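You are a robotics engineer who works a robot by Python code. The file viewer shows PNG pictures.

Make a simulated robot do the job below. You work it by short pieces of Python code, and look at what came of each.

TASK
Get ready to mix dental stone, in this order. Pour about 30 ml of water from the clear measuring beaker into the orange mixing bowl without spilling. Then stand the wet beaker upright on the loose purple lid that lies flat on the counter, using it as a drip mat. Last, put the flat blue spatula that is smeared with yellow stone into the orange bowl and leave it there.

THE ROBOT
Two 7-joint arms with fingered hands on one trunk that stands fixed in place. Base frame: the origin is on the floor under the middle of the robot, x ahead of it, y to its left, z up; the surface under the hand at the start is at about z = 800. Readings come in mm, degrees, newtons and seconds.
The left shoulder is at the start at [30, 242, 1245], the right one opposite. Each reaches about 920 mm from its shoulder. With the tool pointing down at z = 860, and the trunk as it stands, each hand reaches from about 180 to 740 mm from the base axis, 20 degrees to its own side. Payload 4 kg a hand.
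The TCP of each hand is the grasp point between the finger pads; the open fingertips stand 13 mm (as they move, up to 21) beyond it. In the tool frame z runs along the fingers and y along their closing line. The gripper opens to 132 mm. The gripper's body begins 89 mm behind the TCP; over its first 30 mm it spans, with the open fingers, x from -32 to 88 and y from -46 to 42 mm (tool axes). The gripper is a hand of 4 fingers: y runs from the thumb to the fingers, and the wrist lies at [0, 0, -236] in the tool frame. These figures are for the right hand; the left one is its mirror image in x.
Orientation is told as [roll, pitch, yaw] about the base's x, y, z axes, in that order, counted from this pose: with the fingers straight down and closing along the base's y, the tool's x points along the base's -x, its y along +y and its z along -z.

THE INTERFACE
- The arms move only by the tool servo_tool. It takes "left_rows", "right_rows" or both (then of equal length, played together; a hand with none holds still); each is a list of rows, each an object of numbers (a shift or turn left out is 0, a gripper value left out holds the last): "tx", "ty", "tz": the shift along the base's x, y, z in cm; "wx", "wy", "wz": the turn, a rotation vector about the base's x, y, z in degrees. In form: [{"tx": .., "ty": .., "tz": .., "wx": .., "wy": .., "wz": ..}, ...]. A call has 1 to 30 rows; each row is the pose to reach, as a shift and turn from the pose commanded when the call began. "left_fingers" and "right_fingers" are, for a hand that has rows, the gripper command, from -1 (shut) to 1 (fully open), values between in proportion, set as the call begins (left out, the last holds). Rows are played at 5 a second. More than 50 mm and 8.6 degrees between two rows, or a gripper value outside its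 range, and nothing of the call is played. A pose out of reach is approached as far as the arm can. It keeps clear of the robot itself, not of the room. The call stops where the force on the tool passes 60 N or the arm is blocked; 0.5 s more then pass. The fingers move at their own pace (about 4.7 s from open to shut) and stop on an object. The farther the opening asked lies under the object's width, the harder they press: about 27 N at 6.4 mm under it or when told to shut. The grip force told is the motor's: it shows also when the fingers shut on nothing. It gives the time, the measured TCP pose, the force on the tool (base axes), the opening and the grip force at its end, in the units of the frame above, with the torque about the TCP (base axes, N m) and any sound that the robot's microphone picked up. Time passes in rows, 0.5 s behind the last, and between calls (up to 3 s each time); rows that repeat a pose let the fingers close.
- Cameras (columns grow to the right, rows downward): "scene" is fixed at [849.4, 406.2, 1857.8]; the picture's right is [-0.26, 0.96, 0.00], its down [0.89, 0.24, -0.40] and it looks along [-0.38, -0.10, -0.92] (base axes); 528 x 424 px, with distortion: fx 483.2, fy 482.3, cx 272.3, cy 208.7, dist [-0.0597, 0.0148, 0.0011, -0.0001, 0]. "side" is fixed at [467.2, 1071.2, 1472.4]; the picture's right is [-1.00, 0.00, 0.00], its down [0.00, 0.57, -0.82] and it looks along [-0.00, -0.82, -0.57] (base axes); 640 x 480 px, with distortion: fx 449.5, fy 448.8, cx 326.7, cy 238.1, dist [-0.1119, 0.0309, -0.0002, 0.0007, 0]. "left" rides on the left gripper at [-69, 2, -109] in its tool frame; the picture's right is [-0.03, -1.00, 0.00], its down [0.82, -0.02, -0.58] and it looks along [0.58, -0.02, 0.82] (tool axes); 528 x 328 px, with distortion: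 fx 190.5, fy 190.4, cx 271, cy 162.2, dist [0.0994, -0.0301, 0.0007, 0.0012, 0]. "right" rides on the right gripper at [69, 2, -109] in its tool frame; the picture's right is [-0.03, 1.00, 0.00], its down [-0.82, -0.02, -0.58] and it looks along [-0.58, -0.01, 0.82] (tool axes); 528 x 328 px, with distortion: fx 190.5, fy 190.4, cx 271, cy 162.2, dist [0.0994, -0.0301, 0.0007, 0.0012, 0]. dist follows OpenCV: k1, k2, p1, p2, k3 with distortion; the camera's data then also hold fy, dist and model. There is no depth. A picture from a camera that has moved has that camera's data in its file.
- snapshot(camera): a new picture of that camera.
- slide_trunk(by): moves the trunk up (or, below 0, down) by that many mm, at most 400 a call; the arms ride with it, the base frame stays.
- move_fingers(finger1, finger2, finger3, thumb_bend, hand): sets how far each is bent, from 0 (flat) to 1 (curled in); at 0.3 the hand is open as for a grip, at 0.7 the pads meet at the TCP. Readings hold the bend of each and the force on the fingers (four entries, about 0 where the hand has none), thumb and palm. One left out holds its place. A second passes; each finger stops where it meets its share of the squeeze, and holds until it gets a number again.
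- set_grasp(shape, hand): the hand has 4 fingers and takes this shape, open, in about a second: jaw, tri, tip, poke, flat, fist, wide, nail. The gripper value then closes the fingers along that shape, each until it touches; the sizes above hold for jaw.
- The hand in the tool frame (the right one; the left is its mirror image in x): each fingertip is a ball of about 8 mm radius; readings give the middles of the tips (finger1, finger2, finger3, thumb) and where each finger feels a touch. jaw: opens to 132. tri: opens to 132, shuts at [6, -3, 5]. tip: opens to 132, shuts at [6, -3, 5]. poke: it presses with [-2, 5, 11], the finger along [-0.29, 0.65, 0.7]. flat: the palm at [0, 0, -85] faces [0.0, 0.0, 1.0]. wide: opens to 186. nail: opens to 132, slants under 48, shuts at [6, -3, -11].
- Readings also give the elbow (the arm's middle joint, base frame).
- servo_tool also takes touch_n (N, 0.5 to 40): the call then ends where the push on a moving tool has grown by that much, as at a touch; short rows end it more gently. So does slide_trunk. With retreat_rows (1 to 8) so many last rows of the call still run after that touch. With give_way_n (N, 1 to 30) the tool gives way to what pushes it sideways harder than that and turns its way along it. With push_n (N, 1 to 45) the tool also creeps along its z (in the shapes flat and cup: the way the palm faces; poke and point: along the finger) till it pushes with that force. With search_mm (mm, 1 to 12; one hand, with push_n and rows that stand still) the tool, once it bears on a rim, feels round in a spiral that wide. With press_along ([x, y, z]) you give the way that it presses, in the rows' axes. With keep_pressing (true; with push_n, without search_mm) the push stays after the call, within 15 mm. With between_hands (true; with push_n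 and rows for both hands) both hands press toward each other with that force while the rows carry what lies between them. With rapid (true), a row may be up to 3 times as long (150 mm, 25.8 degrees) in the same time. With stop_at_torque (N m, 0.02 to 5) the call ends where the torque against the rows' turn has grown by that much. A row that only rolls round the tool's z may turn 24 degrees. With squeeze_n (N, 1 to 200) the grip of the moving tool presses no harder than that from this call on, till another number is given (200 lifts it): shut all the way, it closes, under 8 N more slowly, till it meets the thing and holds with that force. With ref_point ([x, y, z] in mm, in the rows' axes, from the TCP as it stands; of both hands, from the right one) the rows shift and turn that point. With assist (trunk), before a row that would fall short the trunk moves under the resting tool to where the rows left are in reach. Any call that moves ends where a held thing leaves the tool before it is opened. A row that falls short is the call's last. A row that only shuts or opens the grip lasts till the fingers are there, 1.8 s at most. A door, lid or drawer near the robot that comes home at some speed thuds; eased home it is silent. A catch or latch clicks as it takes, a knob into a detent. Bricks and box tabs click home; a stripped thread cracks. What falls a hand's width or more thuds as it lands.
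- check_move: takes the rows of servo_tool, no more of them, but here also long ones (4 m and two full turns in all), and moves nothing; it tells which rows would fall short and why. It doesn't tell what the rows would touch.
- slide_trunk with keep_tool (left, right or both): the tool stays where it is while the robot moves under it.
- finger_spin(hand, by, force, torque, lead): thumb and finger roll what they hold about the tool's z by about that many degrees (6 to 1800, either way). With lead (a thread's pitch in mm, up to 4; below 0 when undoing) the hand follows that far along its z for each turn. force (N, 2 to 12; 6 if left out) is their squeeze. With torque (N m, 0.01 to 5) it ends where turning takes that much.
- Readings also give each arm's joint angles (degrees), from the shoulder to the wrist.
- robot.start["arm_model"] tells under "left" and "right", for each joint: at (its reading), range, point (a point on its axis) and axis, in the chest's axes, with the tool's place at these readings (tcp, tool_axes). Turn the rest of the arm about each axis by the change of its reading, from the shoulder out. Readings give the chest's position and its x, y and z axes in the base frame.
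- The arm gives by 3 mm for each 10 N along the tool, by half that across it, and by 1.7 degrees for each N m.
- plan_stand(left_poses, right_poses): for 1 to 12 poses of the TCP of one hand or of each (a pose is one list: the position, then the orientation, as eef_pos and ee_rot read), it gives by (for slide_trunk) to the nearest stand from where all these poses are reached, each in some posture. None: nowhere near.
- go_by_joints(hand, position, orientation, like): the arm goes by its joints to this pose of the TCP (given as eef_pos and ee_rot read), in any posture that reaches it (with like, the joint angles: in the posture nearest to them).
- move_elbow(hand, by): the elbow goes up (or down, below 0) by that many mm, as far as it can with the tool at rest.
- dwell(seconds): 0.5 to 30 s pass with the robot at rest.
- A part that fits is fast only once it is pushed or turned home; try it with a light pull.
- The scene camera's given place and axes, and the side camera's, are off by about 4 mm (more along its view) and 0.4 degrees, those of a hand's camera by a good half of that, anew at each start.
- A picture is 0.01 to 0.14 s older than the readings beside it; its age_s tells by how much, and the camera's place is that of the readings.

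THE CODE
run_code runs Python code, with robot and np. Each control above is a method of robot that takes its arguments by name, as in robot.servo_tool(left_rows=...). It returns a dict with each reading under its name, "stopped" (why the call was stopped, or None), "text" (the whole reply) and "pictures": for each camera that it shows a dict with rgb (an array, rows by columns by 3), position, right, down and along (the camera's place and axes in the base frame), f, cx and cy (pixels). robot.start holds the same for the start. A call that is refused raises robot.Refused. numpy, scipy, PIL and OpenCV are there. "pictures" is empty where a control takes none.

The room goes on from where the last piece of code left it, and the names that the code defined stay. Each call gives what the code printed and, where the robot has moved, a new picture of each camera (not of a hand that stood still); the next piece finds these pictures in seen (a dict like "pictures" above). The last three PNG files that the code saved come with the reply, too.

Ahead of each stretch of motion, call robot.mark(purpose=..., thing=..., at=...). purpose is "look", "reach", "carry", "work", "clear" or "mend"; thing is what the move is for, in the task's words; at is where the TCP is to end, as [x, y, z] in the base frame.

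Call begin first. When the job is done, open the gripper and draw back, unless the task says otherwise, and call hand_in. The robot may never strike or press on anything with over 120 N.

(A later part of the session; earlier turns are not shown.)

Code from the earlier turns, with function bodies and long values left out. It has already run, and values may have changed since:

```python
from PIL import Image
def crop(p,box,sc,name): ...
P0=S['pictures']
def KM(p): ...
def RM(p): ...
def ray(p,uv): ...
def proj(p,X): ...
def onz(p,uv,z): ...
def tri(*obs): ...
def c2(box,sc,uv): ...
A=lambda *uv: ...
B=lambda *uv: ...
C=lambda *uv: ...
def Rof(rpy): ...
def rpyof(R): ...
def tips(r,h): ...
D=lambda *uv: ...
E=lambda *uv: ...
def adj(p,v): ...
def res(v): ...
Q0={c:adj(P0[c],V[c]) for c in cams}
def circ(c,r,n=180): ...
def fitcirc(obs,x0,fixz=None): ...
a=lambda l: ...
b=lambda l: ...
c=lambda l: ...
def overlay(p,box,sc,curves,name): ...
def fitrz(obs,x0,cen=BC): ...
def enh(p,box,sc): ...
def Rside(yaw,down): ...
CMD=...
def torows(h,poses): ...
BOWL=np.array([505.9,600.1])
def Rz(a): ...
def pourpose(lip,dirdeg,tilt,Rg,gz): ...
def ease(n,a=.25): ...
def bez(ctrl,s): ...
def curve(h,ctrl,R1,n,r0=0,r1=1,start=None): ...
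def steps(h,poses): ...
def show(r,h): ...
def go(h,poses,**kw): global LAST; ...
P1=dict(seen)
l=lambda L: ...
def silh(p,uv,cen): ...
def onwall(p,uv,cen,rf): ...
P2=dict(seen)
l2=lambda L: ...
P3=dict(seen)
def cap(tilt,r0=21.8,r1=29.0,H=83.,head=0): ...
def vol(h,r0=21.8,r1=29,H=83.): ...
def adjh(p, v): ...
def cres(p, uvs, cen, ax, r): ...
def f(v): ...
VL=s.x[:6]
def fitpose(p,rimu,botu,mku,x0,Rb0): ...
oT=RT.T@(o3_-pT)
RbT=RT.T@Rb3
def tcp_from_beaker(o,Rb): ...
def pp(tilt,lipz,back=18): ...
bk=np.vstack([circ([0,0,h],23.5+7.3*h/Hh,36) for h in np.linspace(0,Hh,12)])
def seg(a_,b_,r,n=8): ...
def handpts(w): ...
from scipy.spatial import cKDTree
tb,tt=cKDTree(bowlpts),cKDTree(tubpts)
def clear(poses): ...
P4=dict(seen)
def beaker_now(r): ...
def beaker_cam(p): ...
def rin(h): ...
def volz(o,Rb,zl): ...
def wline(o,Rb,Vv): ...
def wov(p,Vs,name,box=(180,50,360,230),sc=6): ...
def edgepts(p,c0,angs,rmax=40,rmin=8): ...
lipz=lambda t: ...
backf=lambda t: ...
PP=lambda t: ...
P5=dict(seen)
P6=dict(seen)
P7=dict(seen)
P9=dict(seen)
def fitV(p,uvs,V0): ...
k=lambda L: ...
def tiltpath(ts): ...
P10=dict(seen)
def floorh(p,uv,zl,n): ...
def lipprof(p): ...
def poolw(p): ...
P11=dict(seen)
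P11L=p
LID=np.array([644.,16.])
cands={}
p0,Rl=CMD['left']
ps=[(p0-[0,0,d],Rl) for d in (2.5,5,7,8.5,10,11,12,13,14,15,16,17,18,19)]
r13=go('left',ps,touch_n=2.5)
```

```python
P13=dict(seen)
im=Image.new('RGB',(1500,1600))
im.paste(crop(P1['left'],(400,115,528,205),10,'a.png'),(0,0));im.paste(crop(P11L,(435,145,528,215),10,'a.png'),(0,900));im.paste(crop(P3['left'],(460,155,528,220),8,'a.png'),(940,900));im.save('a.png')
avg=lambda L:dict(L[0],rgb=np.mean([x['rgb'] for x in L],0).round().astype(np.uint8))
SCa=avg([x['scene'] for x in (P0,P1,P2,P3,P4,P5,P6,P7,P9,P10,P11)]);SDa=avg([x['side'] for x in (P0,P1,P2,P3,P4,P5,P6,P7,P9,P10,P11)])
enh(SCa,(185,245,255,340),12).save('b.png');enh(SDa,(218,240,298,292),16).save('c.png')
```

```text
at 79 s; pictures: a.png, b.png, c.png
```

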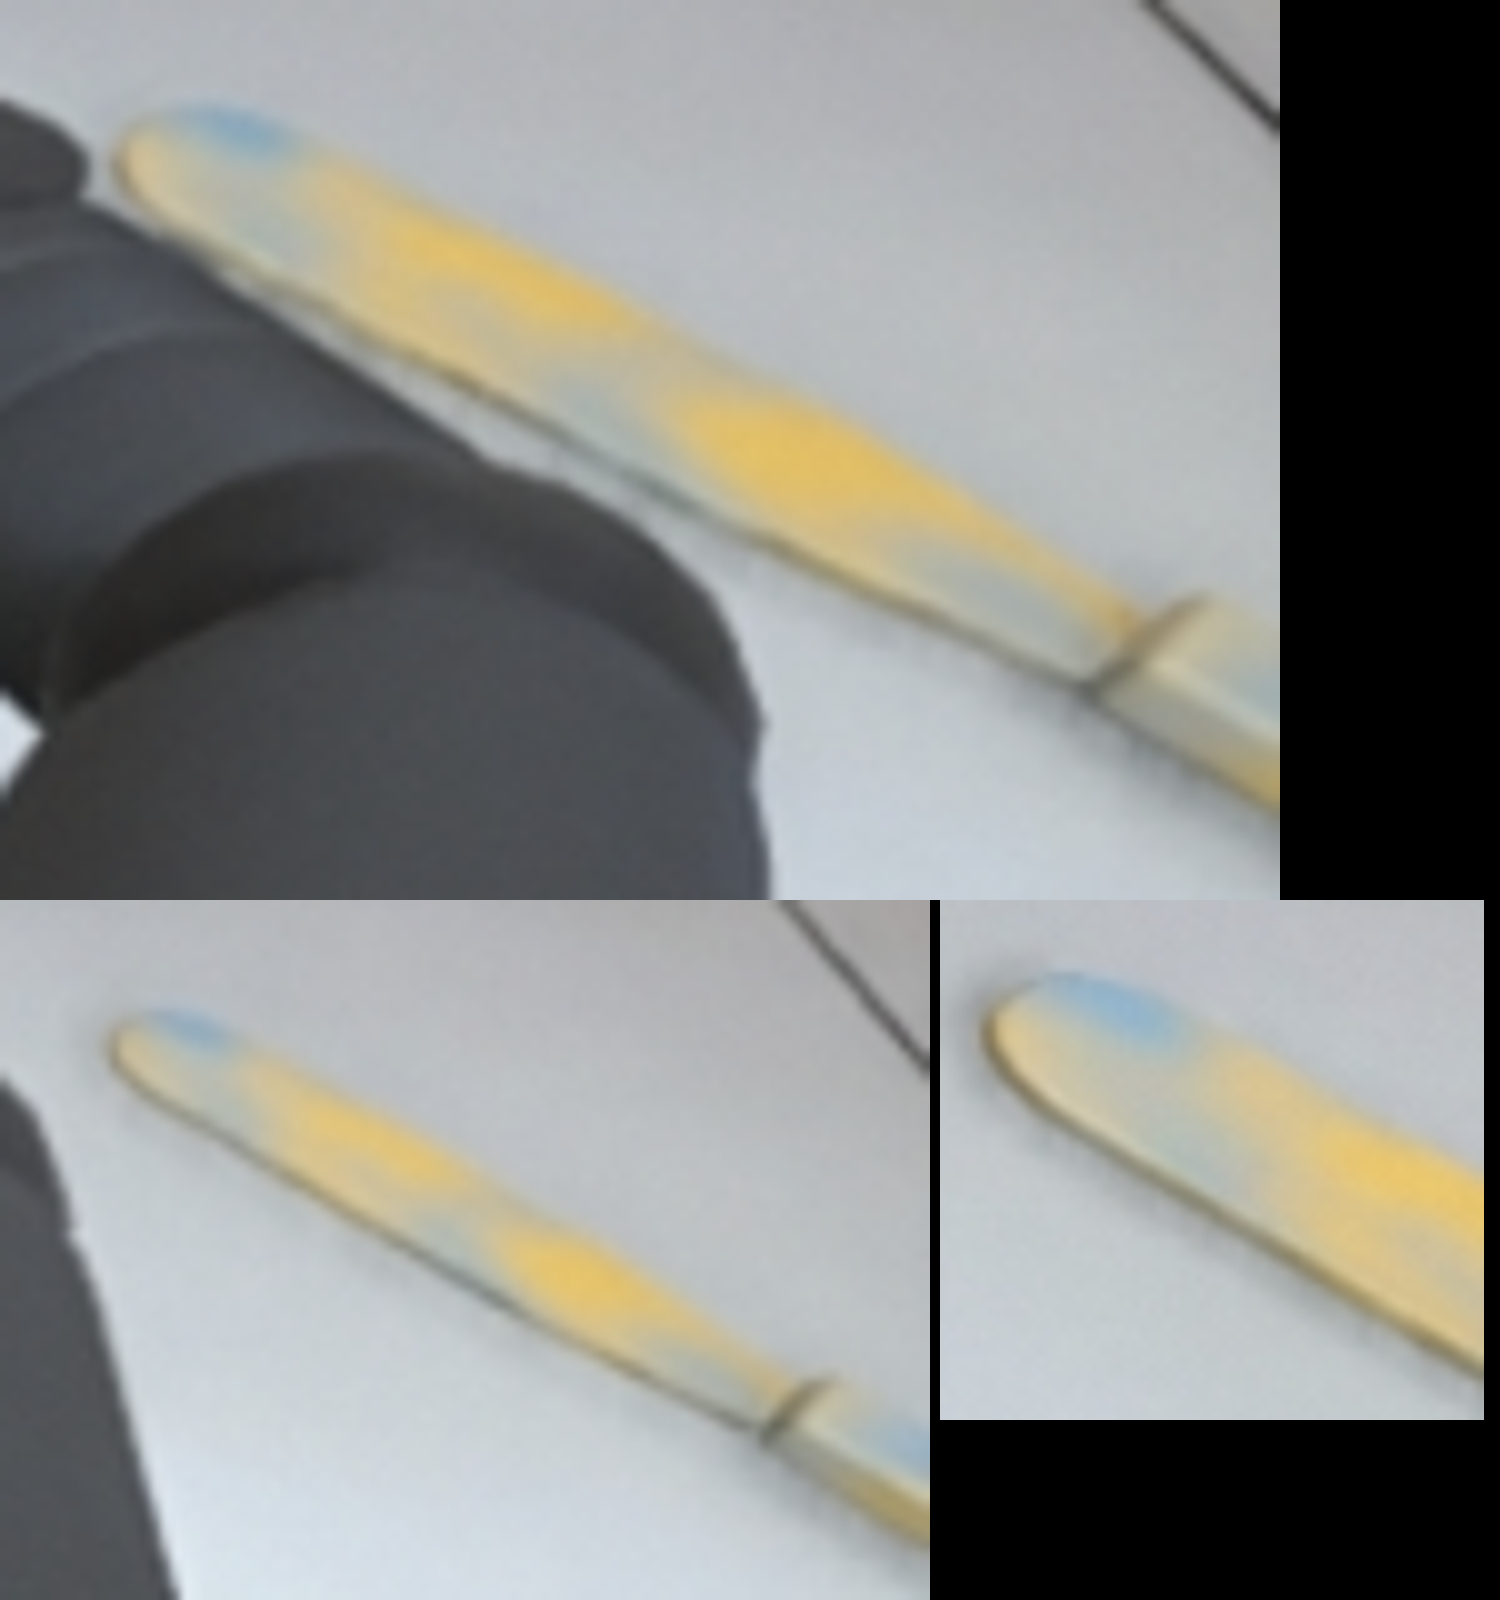

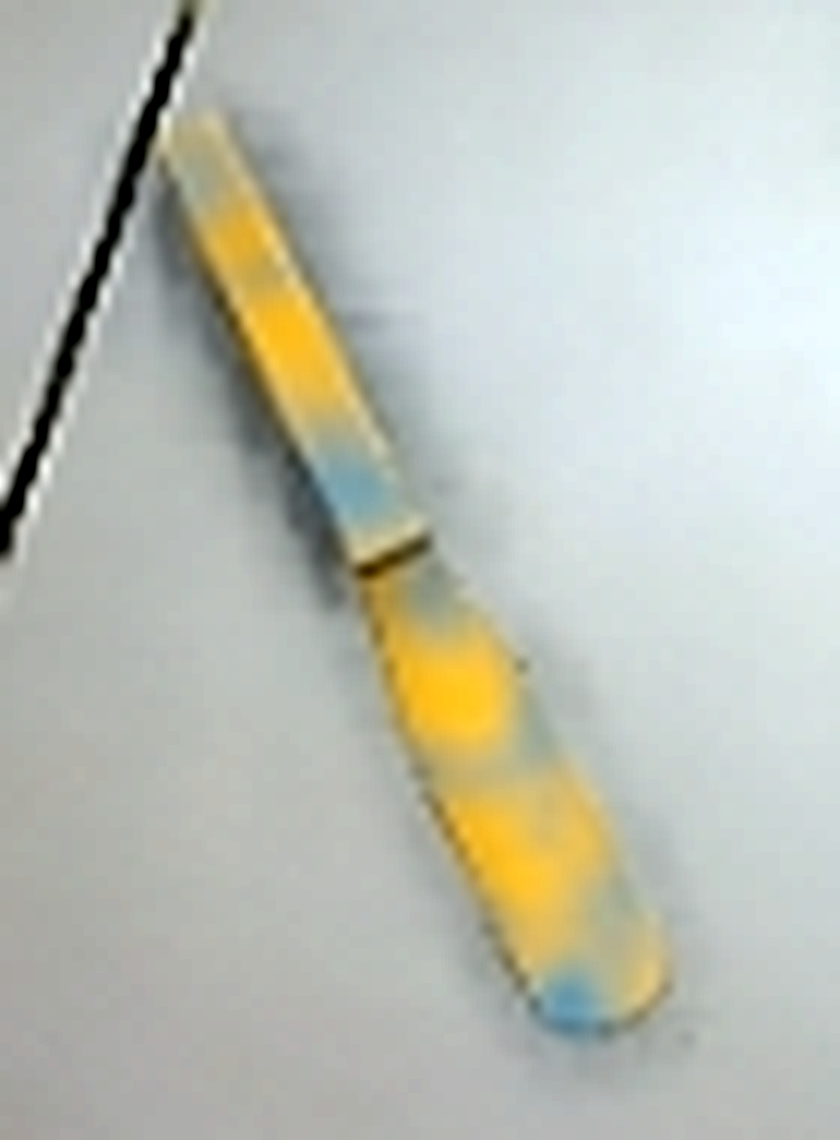

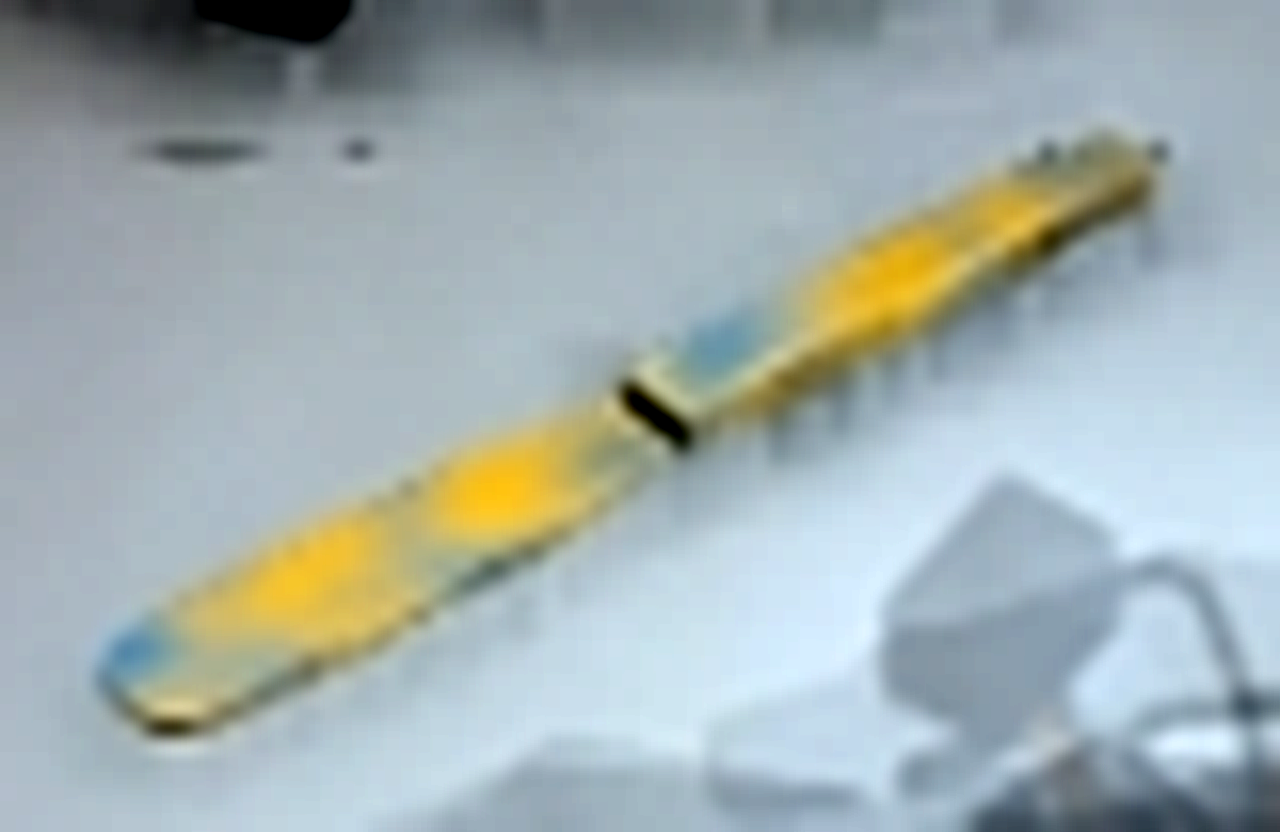

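```python
sS=lambda L:[c2((185,245),12,u) for u in L]
hd=onz(Q0['scene'],sS([(158,138),(218,110),(352,565),(428,530)]),808);print(hd)
he=hd[:2].mean(0);hs=hd[2:].mean(0)
bl=onz(Q0['scene'],sS([(625,1027),(665,945),(525,1003),(525,665),(402,725),(362,582),(432,548)]),802.5);print(bl)
u_=(bl[0]-he)[:2];Ls=np.linalg.norm(u_);u_/=Ls;n_=np.array([-u_[1],u_[0]]);print(Ls,np.degrees(np.arctan2(u_[1],u_[0])))
loc=lambda X:np.c_[(bl[0,:2]-X[:,:2])@u_,(X[:,:2]-he[:2])@n_]
print(loc(hd),loc(bl))
q1=adjh(P1['left'],VL)
def height(q,ub,ut):
    Xb=onz(q,ub,800.7);d=ray(q,ut);t=((Xb-q['position'])[:2]@n_)/(d[:2]@n_);return loc(Xb[None]),(q['position']+t*d)[2]-800.7
s1=lambda *u:c2((400,115),10,u)
print('handle',height(q1,s1(1200,765),s1(1240,712)))
q3_=adjh(P3['left'],VL);s3=lambda *u:c2((460,155),8,(u[0]-940,u[1]-900))
print('blade',height(q3_,s3(1250,1245),s3(1263,1226)))
```

```text
[[566.1 152.8 808. ]
 [557.8 162.  808. ]
 [634.6 213.7 808. ]
 [624.7 225.2 808. ]]
[[700.8 285.9 802.5]
 [684.9 288.5 802.5]
 [701.5 267.4 802.5]
 [642.8 249.1 802.5]
 [659.4 230.7 802.5]
 [636.1 215.5 802.5]
 [626.5 226.  802.5]]
189.1368738819478 42.80131736959331
[[189.2  -6.2]
 [189.1   6.2]
 [ 97.5  -8. ]
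 [ 97.1   7.2]] [[  0.    0. ]
 [  9.8  12.8]
 [ 12.1 -14.1]
 [ 67.5  12.3]
 [ 67.8 -12.4]
 [ 95.3  -7.7]
 [ 95.2   6.5]]
handle (array([[103.3,   6.1]]), np.float64(6.328229191033529))
blade (array([[28.1, 14.6]]), np.float64(2.5370568434359484))
at 79 s; pictures: none, as the robot has not moved
```

```python
TIP=bl[0,:2];yawS=np.degrees(np.arctan2(u_[1],u_[0]));SG=150.
Rs=Rside(yawS,90);gp=np.r_[TIP-u_*SG,804.]
p0,Rl=CMD['left'];back=p0-Rl[:,2]*75+[0,0,15]
preS=gp-Rs@[-6,-3,0]+[0,0,45];print(back,gp,preS)
a1=curve('left',[back],Rl,3);a2=curve('left',[back+[-25,45,45],preS+[0,0,50],preS],Rs,12,start=(back,Rl))
for d in (90,110,130,150):
    dv=Rz(d)@[1,0,0];Rp_=Rside(d,131);pe_=np.r_[BOWL,905]-dv*88
    ps=a1+a2+[(preS-[0,0,48],Rs),(preS,Rs),((preS+pe_)/2+[0,0,100],Rside((d+yawS)/2,105)),(pe_+[0,0,110],Rp_),(pe_,Rp_)]
    print(d,robot.check_move(left_rows=torows('left',ps))['text'].split('\n')[0][:300])
```

```text
[590.8  57.  890. ] [590.7 184.  804. ] [584.3 182.1 849. ]
90 every row is in reach
110 every row is in reach
130 every row is in reach
150 left hand would fall short: row 19, 20 (row 19: joint 7 at its end (1 is at the shoulder); short by 76.0 mm and 130.0 degrees; another posture of the arm reaches the last pose; with assist the robot looks for a place from which the rows are in reach)
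at 79 s; pictures: scene, side
```

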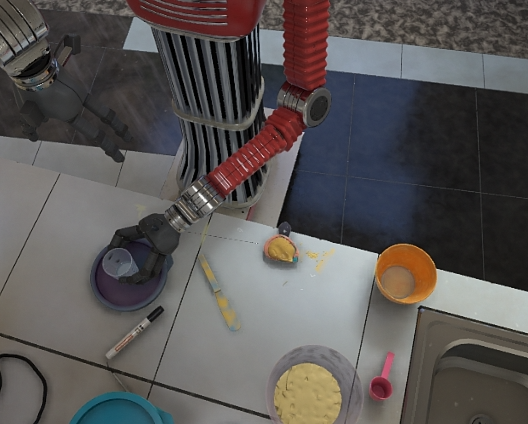

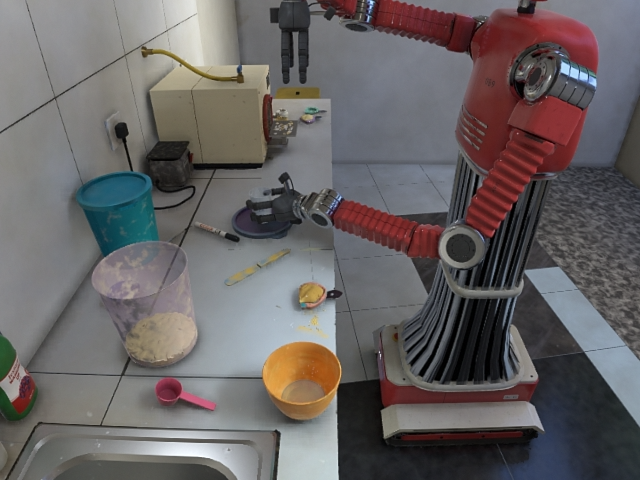

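```python
pe_c,Rl=cands[(-45,600,.65)][-1]
CMD['left']=(np.r_[pe_c[:2],853.7],Rl);p0=CMD['left'][0]
back=p0-Rl[:,2]*80+[0,0,22]
robot.mark(purpose='clear',thing='wet beaker on the purple lid',at=list(map(float,back)))
ps=[(p0,Rl)]*5+curve('left',[p0-Rl[:,2]*35,back],Rl,7)
r14=go('left',ps,left_fingers=1)
```

```text
stopped None t 83.7
left_eef_pos: [585.0, 60.4, 900.7]
left_ee_rot: [-0.1, -73.6, -37.1]
left_ft_force: [0.4, 0.0, 0.2]
left_wrist_torque: [-0.04, 0.03, 0.0]
left_width: 132.0
left_gripper_force: 0.2
left_shape: jaw
left_bend: [0.3, 0.3, 0.3, 0.3]
left_finger forces: [0.0, 0.0, 0.0, 0.0, 0.0, 0.0]
left_fingertips: [[-17.6, 73.5, 4.6], [17.5, 74.0, 6.2], [17.7, -74.8, 4.7], [-19.0, -73.5, 5.1]]
left_joint angles: [11.8, 18.4, -24.6, 104.1, -142.2, 32.1, -106.6]
left_elbow: [115.8, 341.0, 915.2]
left joints allow a turn about the tool's z of: [100.0, -80.0]
trunk travel left (down, up): [-471.0, 284.0]
chest position: [11.9, -0.2, 1244.3]
cmd [586.6  58.8 898.1] [  0.2 -73.7 -37.3]
at 84 s; pictures: scene, left, side
```

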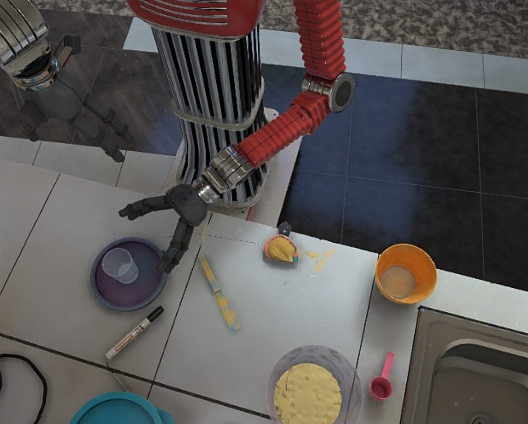

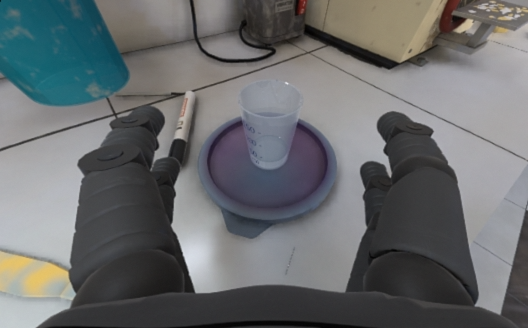

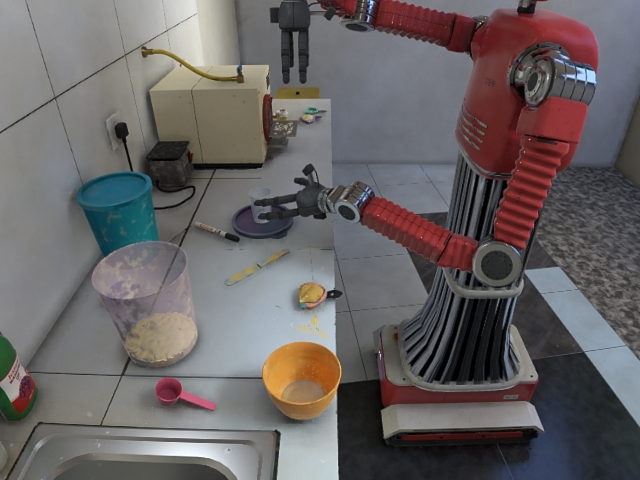

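```python
P14=dict(seen)
preS=gp-Rs@[-6,-3,0]+[0,0,40]
ps=curve('left',[back+[-25,55,25],preS+[0,0,55],preS],Rs,20,0,.95);print(steps('left',ps))
tk=cKDTree(bk+[644,17,807]);Ho=handpts(74)
cl=[round((tk.query(p+Ho[:,:3]@R.T)[0]-Ho[:,3]).min()) for p,R in ps];print(cl,[round(((p+Ho[:,:3]@R.T)[:,2]-Ho[:,3]).min()) for p,R in ps])
ck=robot.check_move(left_rows=torows('left',ps))['text'];print(ck)
if ck.startswith('every') and min(cl)>15:
    robot.mark(purpose='reach',thing='flat blue spatula',at=list(map(float,preS-[0,0,40])))
    r=robot.set_grasp(shape='nail',hand='left');print(r['left_fingertips'])
    r15=go('left',ps,left_fingers=25/66-1)
    print(tips(r15,'left'))
```

```text
(np.float64(11.603461403960655), np.float64(7.323808689754872))
[60, 60, 59, 58, 56, 53, 50, 47, 44, 42, 42, 45, 48, 48, 45, 42, 42, 42, 41, 41] [870, 870, 870, 869, 869, 868, 866, 864, 862, 860, 857, 854, 851, 848, 844, 841, 838, 833, 830, 829]
every row is in reach
left fingertips at the last pose, as now bent (base frame): [[547.0, 249.0, 840.0], [521.0, 225.0, 840.0], [621.0, 116.0, 840.0], [648.0, 141.0, 840.0]]
[[-17.6, 73.5, 4.6], [17.5, 74.0, 6.2], [17.7, -74.8, 4.7], [-19.0, -73.5, 5.1]]
stopped None t 89.1
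left_eef_pos: [584.8, 181.8, 846.0]
left_ee_rot: [0.1, 0.0, 42.8]
left_ft_force: [0.2, 0.9, 0.8]
left_wrist_torque: [0.01, 0.0, -0.01]
left_width: 24.4
left_gripper_force: 0.0
left_shape: nail
left_bend: [0.68, 0.68, 0.68, 0.52]
left_finger forces: [0.0, 0.0, 0.1, 0.0, 0.1, 0.0]
left_fingertips: [[-17.9, 19.9, -11.2], [18.6, 19.5, -9.9], [18.0, -20.3, -11.3], [-18.0, -21.5, -11.0]]
left_joint angles: [53.3, 21.6, -48.6, 74.2, -131.7, 99.8, -11.9]
left_elbow: [305.7, 350.9, 1051.6]
left joints allow a turn about the tool's z of: [170.0, -200.0]
trunk travel left (down, up): [-471.0, 284.0]
chest position: [12.3, -0.3, 1244.1]
cmd [584.3 182.1 844. ] [-0.   0.  42.8]
[[584.4 208.5 857.2]
 [557.9 183.5 855.9]
 [585.4 154.7 857.3]
 [612.6 178.2 857. ]]
at 89 s; pictures: scene, left, side
```

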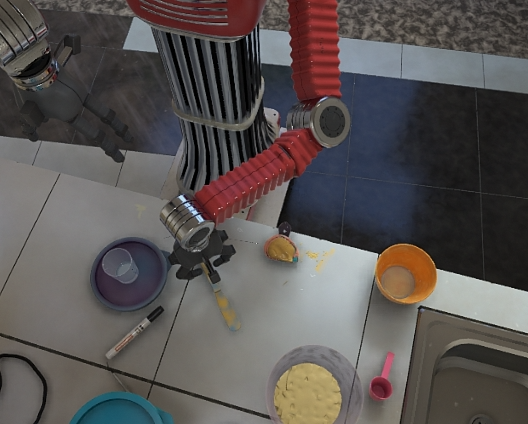

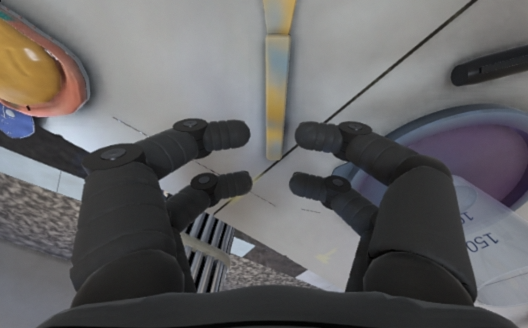

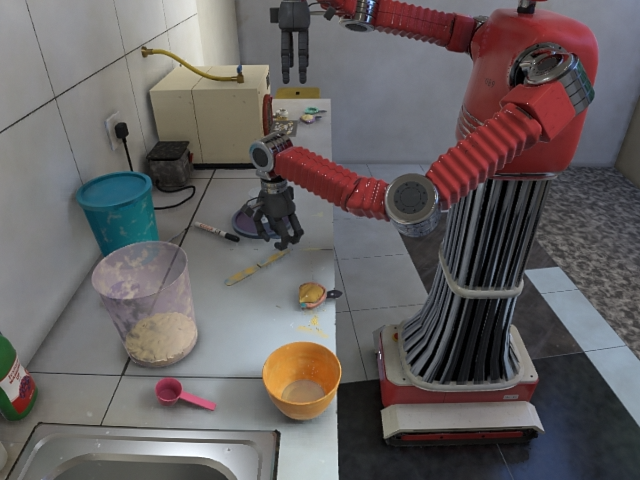

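```python
P15=dict(seen);q=adjh(P15['left'],VL)
cv=[(hd[[0,1,3,2,0]],(255,0,0))]+[(t,(0,255,0)) for t in tips(r15,'left')]
overlay(q,(205,0,345,210),6,cv,'b.png');crop(q,(245,20,310,170),9,'a.png')
```

```text
at 89 s; pictures: b.png, a.png
```

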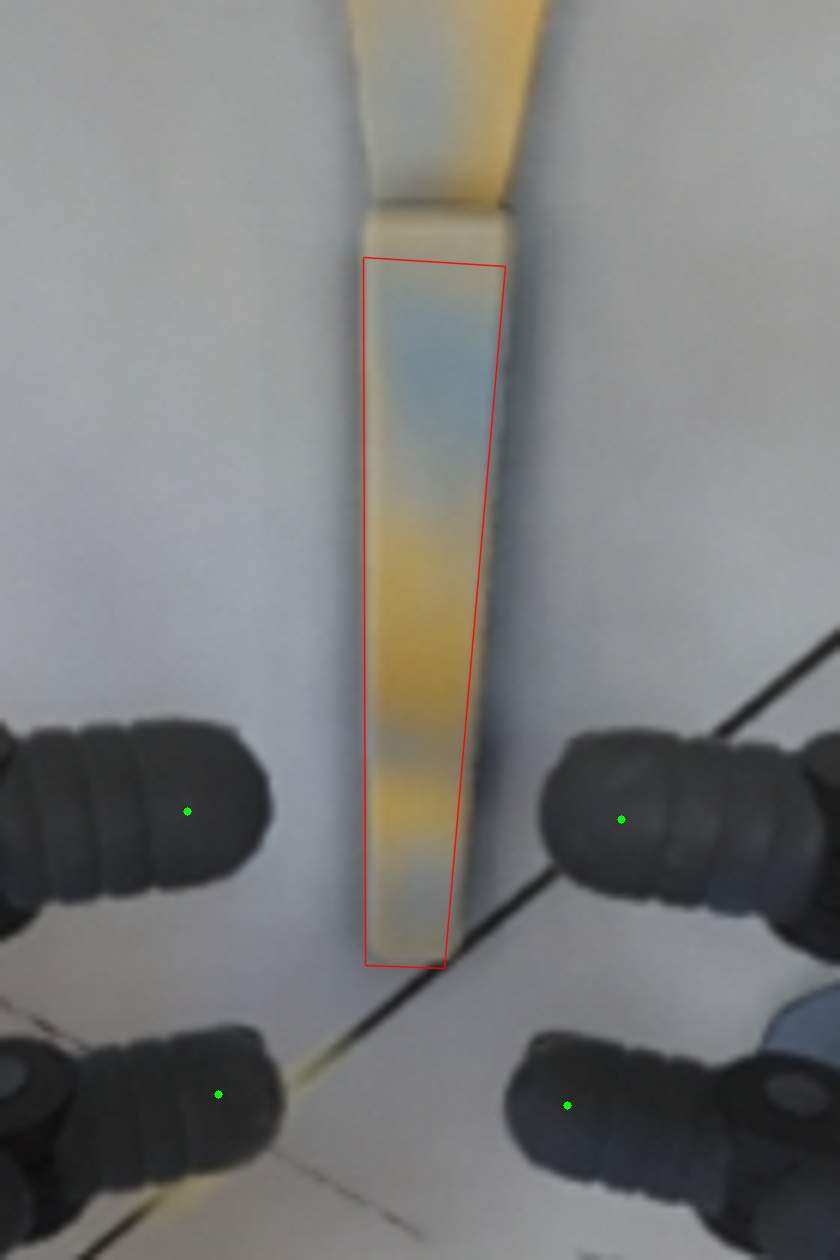

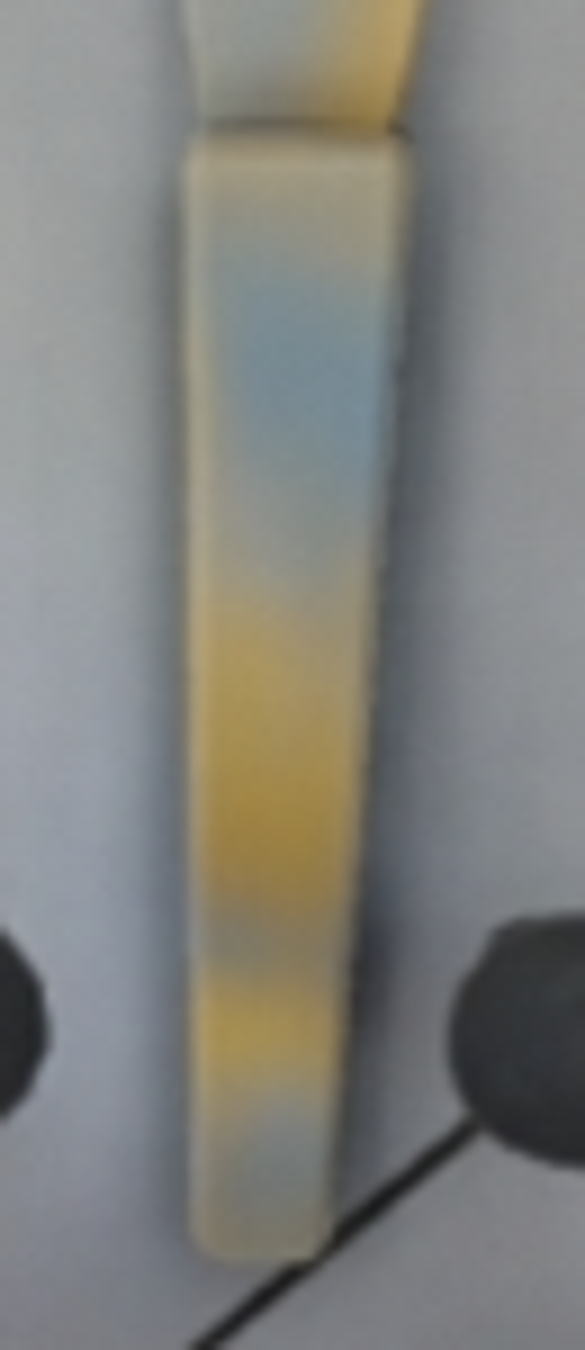

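```python
s5=lambda L:[c2((245,20),9,u) for u in L]
X=onz(q,s5([(184,200),(409,200),(188,700),(373,700),(192,1220),(333,1220),(260,1262)]),807.5);print(loc(X))
off=loc(X)[2:6,1].mean();print('centre offset',off)
SG=158.
gxy=TIP-u_*SG+n_*off*.8
ps=curve('left',[np.r_[gxy,828],np.r_[gxy,812]],Rs,5)
r16=go('left',ps);print(loc(tips(r16,'left')))
```

```text
[[ 96.8   7.3]
 [ 96.5  -8.8]
 [131.2   6.7]
 [130.9  -8.9]
 [183.4   5.8]
 [183.   -8.7]
 [188.5  -1.3]]
centre offset -1.2681754756855739
stopped None t 90.4
left_eef_pos: [585.3, 177.8, 813.7]
left_ee_rot: [0.1, 0.0, 42.7]
left_ft_force: [-0.5, 1.1, 0.2]
left_wrist_torque: [-0.02, -0.01, 0.02]
left_width: 24.4
left_gripper_force: 0.0
left_shape: nail
left_bend: [0.68, 0.68, 0.68, 0.52]
left_finger forces: [0.0, 0.0, 0.0, 0.0, 0.0, 0.0]
left_fingertips: [[-17.9, 19.9, -11.2], [18.6, 19.5, -9.9], [18.0, -20.3, -11.3], [-18.0, -21.5, -11.0]]
left_joint angles: [52.1, 20.4, -50.0, 70.4, -132.8, 95.7, -13.0]
left_elbow: [301.1, 343.9, 1040.4]
left joints allow a turn about the tool's z of: [170.0, -200.0]
trunk travel left (down, up): [-471.0, 284.0]
chest position: [12.3, -0.3, 1244.1]
cmd [585.5 177.8 812. ] [ 0.   0.  42.8]
[[140.2  19. ]
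 [176.7  18.7]
 [176.2 -21.1]
 [140.2 -22.4]]
at 90 s; pictures: scene, left, side
```

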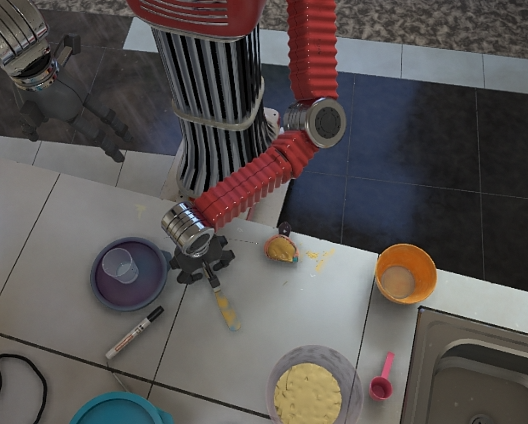

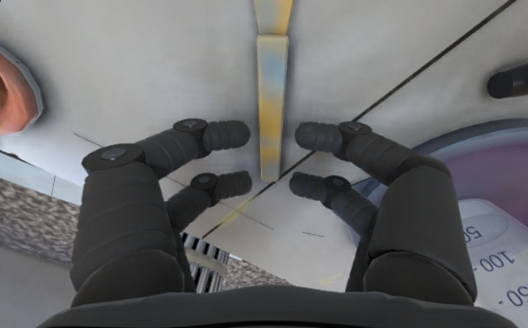

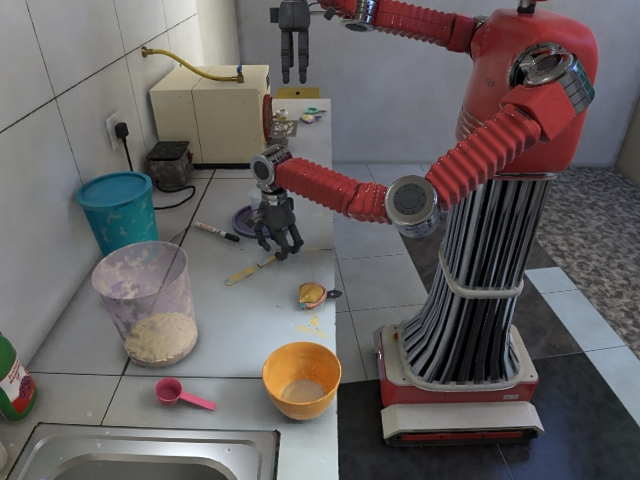

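```python
p0=CMD['left'][0]+np.r_[n_*.7,0]
r17=go('left',[(p0,Rs)]*7,push_n=3)
print(loc(tips(r17,'left')),tips(r17,'left')[:,2])
```

```text
stopped None t 92.1
left_eef_pos: [584.6, 179.8, 806.8]
left_ee_rot: [0.1, 0.0, 42.7]
left_ft_force: [0.9, -1.0, -0.2]
left_mean force: [0.07, -0.02, -0.14]
left_wrist_torque: [-0.01, -0.03, 0.0]
left_width: 24.4
left_gripper_force: 0.1
left_shape: nail
left_bend: [0.68, 0.68, 0.68, 0.52]
left_finger forces: [0.0, 0.1, 0.0, 0.0, 0.1, 0.1]
left_fingertips: [[-17.9, 19.9, -11.2], [18.6, 19.5, -9.9], [18.0, -20.3, -11.3], [-18.0, -21.5, -11.0]]
left_joint angles: [51.6, 20.3, -50.4, 69.8, -133.1, 94.6, -13.3]
left_elbow: [302.8, 343.5, 1037.1]
left joints allow a turn about the tool's z of: [170.0, -200.0]
trunk travel left (down, up): [-471.0, 284.0]
chest position: [12.3, -0.2, 1244.1]
cmd [585.  178.3 812. ] [ 0.   0.  42.8]
[[139.4  20.9]
 [175.9  20.6]
 [175.3 -19.2]
 [139.3 -20.5]] [818.  816.7 818.1 817.8]
at 92 s; pictures: scene, left, side
```

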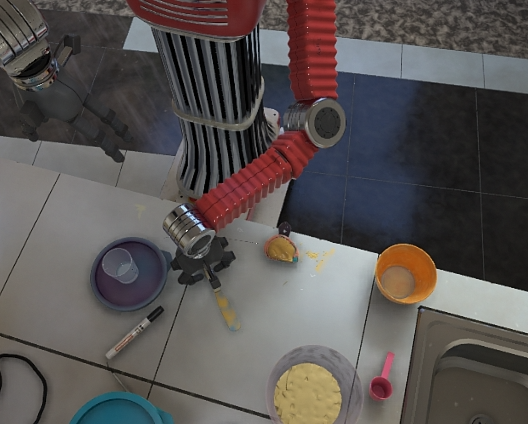

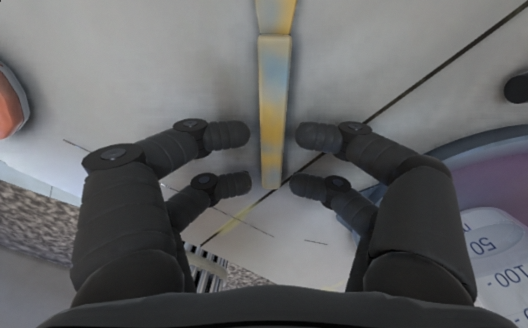

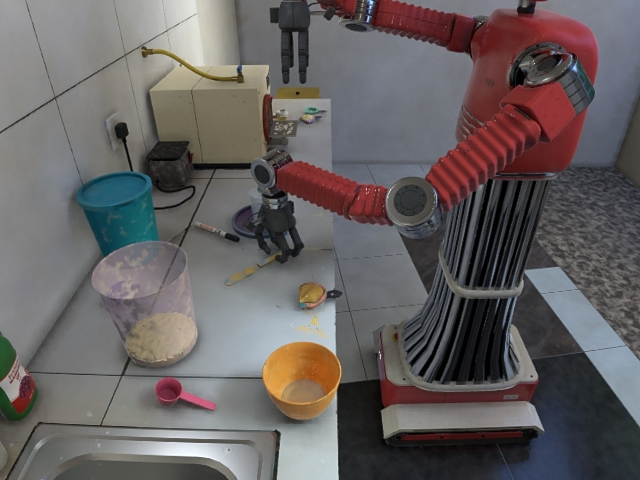

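```python
CMD['left']=(np.r_[p0[:2],805.5],Rs);p0=CMD['left'][0]
r18=go('left',[(p0-[0,0,d],Rs) for d in (1.5,3,3,3,3,3,3,3,3)],push_n=3)
print(loc(tips(r18,'left')),tips(r18,'left')[:,2])
```

```text
stopped None t 94.3
left_eef_pos: [585.8, 179.5, 796.1]
left_ee_rot: [0.0, -0.1, 42.8]
left_ft_force: [0.5, 0.4, 3.3]
left_mean force: [0.2, 0.59, 1.85]
left_wrist_torque: [0.0, 0.0, -0.03]
left_width: 25.1
left_gripper_force: 0.1
left_shape: nail
left_bend: [0.68, 0.68, 0.68, 0.52]
left_finger forces: [1.0, 1.3, 0.9, 0.0, 0.3, 0.0]
left_fingertips: [[-17.9, 19.9, -11.2], [18.6, 19.5, -9.9], [18.0, -20.3, -11.3], [-18.7, -20.2, -10.6]]
left_touch: [[-18.1, 17.1, -2.6], [19.1, 17.0, -3.2], [18.9, -17.0, -2.8], -]
left_joint angles: [51.3, 20.0, -50.7, 68.6, -133.4, 93.4, -13.6]
left_elbow: [301.5, 340.7, 1035.3]
left joints allow a turn about the tool's z of: [160.0, -200.0]
trunk travel left (down, up): [-471.0, 284.0]
chest position: [12.0, -0.3, 1244.1]
cmd [585.  178.3 802.5] [ 0.   0.  42.8]
[[138.7  20. ]
 [175.2  19.6]
 [174.6 -20.2]
 [137.9 -20.1]] [807.3 806.  807.4 806.7]
at 94 s; pictures: scene, left, side
```

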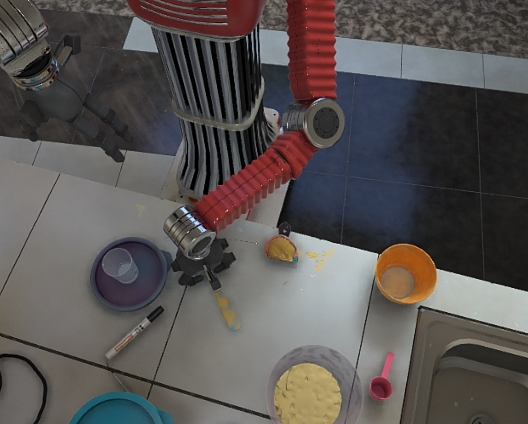

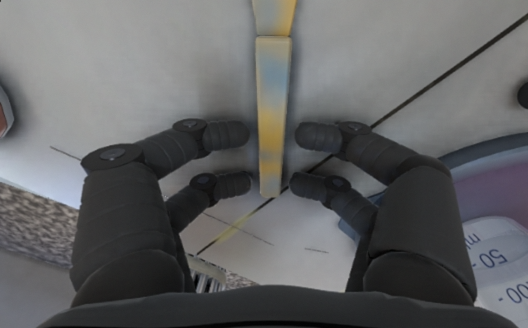

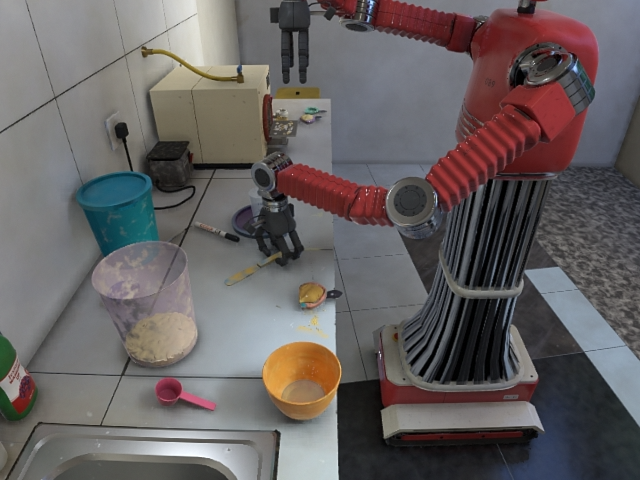

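```python
P18=dict(seen)
CMD['left']=(np.r_[p0[:2],794.5],Rs)
r19=go('left',[CMD['left']]*6,push_n=3,left_fingers=-1,squeeze_n=5)
```

```text
stopped None t 96.5
left_eef_pos: [586.2, 179.8, 795.1]
left_ee_rot: [0.0, -0.1, 42.7]
left_ft_force: [1.8, 0.3, 2.4]
left_mean force: [0.4, 0.31, 2.7]
left_wrist_torque: [-0.01, 0.04, -0.01]
left_width: 13.2
left_gripper_force: 5.2
left_shape: nail
left_bend: [0.72, 0.72, 0.72, 0.56]
left_finger forces: [4.0, 4.8, 4.5, 0.1, 3.0, 0.0]
left_fingertips: [[-17.7, 13.0, -11.4], [17.6, 13.3, -12.5], [18.3, -12.7, -11.5], [-17.1, -13.8, -11.6]]
left_touch: [[-18.4, 9.3, -9.4], [17.6, 9.2, -8.6], [18.4, -8.3, -9.7], [-19.4, -9.1, -10.7]]
left_joint angles: [51.3, 20.0, -50.8, 68.5, -133.3, 93.3, -13.6]
left_elbow: [301.3, 341.8, 1034.1]
left joints allow a turn about the tool's z of: [160.0, -200.0]
trunk travel left (down, up): [-471.0, 284.0]
chest position: [11.8, -0.3, 1244.1]
cmd [585.  178.3 794.5] [ 0.   0.  42.8]
at 97 s; pictures: scene, left, side
```

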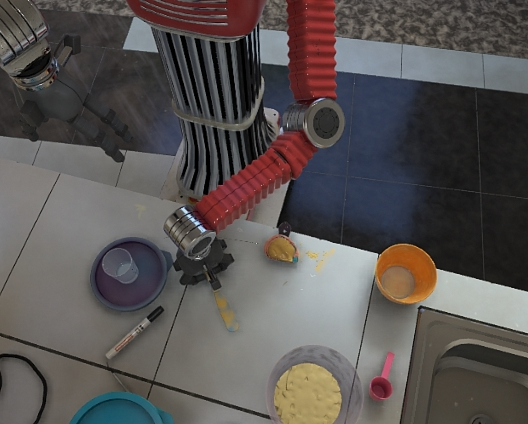

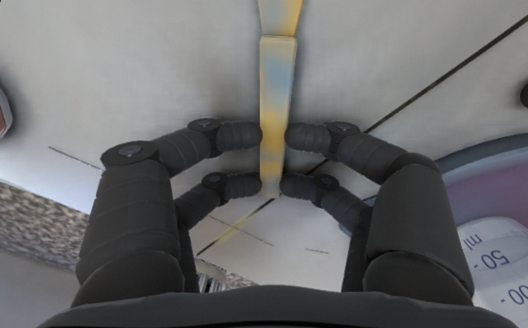

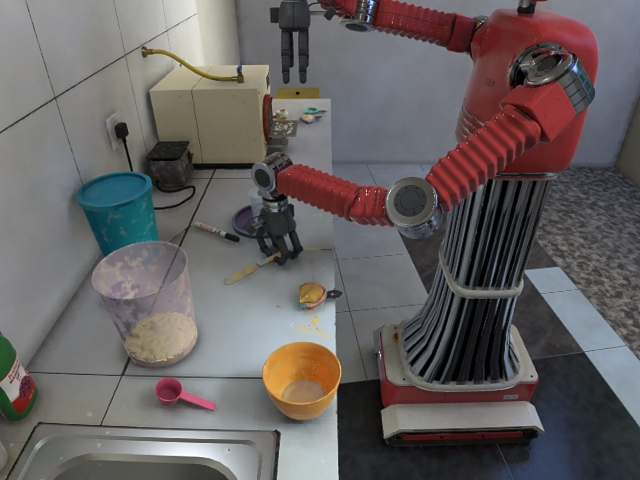

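```python
P19=dict(seen)
CMD['left']=(np.r_[p0[:2],793.5],Rs);p0=CMD['left'][0]
DP=105.;dv=Rz(DP)@[1,0,0]
robot.mark(purpose='carry',thing='flat blue spatula into the orange bowl',at=list(map(float,np.r_[BOWL,905]-dv*92)))
r20=go('left',[(p0+[0,0,d],Rs) for d in (4,12,20,28,36,44,52)])
```

```text
stopped None t 98.3
left_eef_pos: [585.4, 178.9, 846.5]
left_ee_rot: [0.0, 0.0, 42.7]
left_ft_force: [0.6, -0.6, 0.0]
left_wrist_torque: [-0.01, 0.0, 0.03]
left_width: 13.1
left_gripper_force: 5.4
left_shape: nail
left_bend: [0.72, 0.72, 0.72, 0.56]
left_finger forces: [2.6, 3.3, 3.5, 0.0, 2.5, 0.1]
left_fingertips: [[-18.3, 11.9, -10.3], [17.6, 13.3, -12.5], [18.3, -12.7, -11.5], [-17.1, -13.8, -11.6]]
left_touch: [[-18.4, 7.6, -11.5], [18.1, 7.1, -12.1], [18.1, -7.0, -11.3], [-19.3, -7.9, -11.7]]
left_joint angles: [54.1, 21.7, -49.8, 73.9, -130.7, 99.3, -11.3]
left_elbow: [307.6, 351.0, 1050.1]
left joints allow a turn about the tool's z of: [170.0, -200.0]
trunk travel left (down, up): [-471.0, 284.0]
chest position: [12.3, -0.3, 1244.1]
cmd [585.  178.3 845.5] [ 0.   0.  42.8]
at 98 s; pictures: scene, left, side
```

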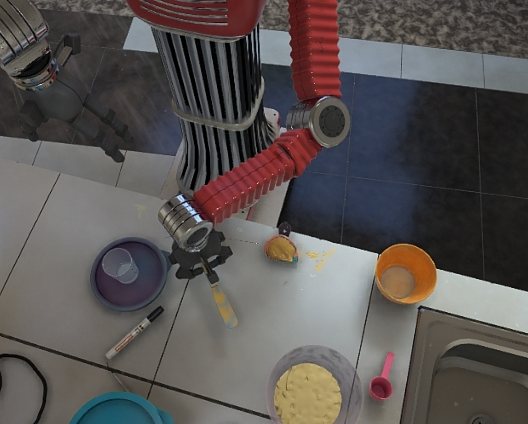

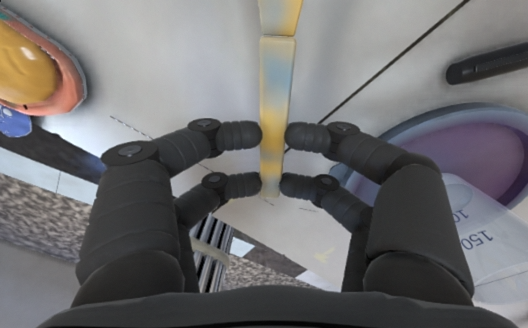

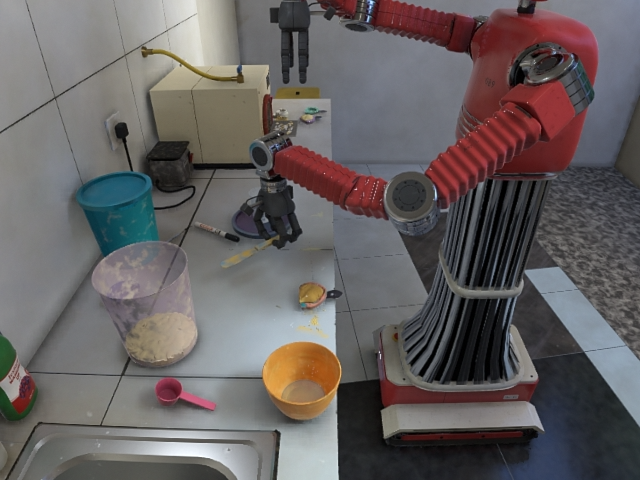

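```python
P20=dict(seen)
enh(P20['scene'],(185,245,255,340),12).save('a.png');enh(P20['side'],(215,220,305,280),14).save('b.png')
im=Image.new('RGB',(1500,1260))
for i,x in enumerate((P18,P19,P20)):im.paste(crop(x['left'],(235,0,318,210),6,'c.png'),(500*i,0))
im.save('c.png')
```

```text
at 98 s; pictures: a.png, b.png, c.png
```

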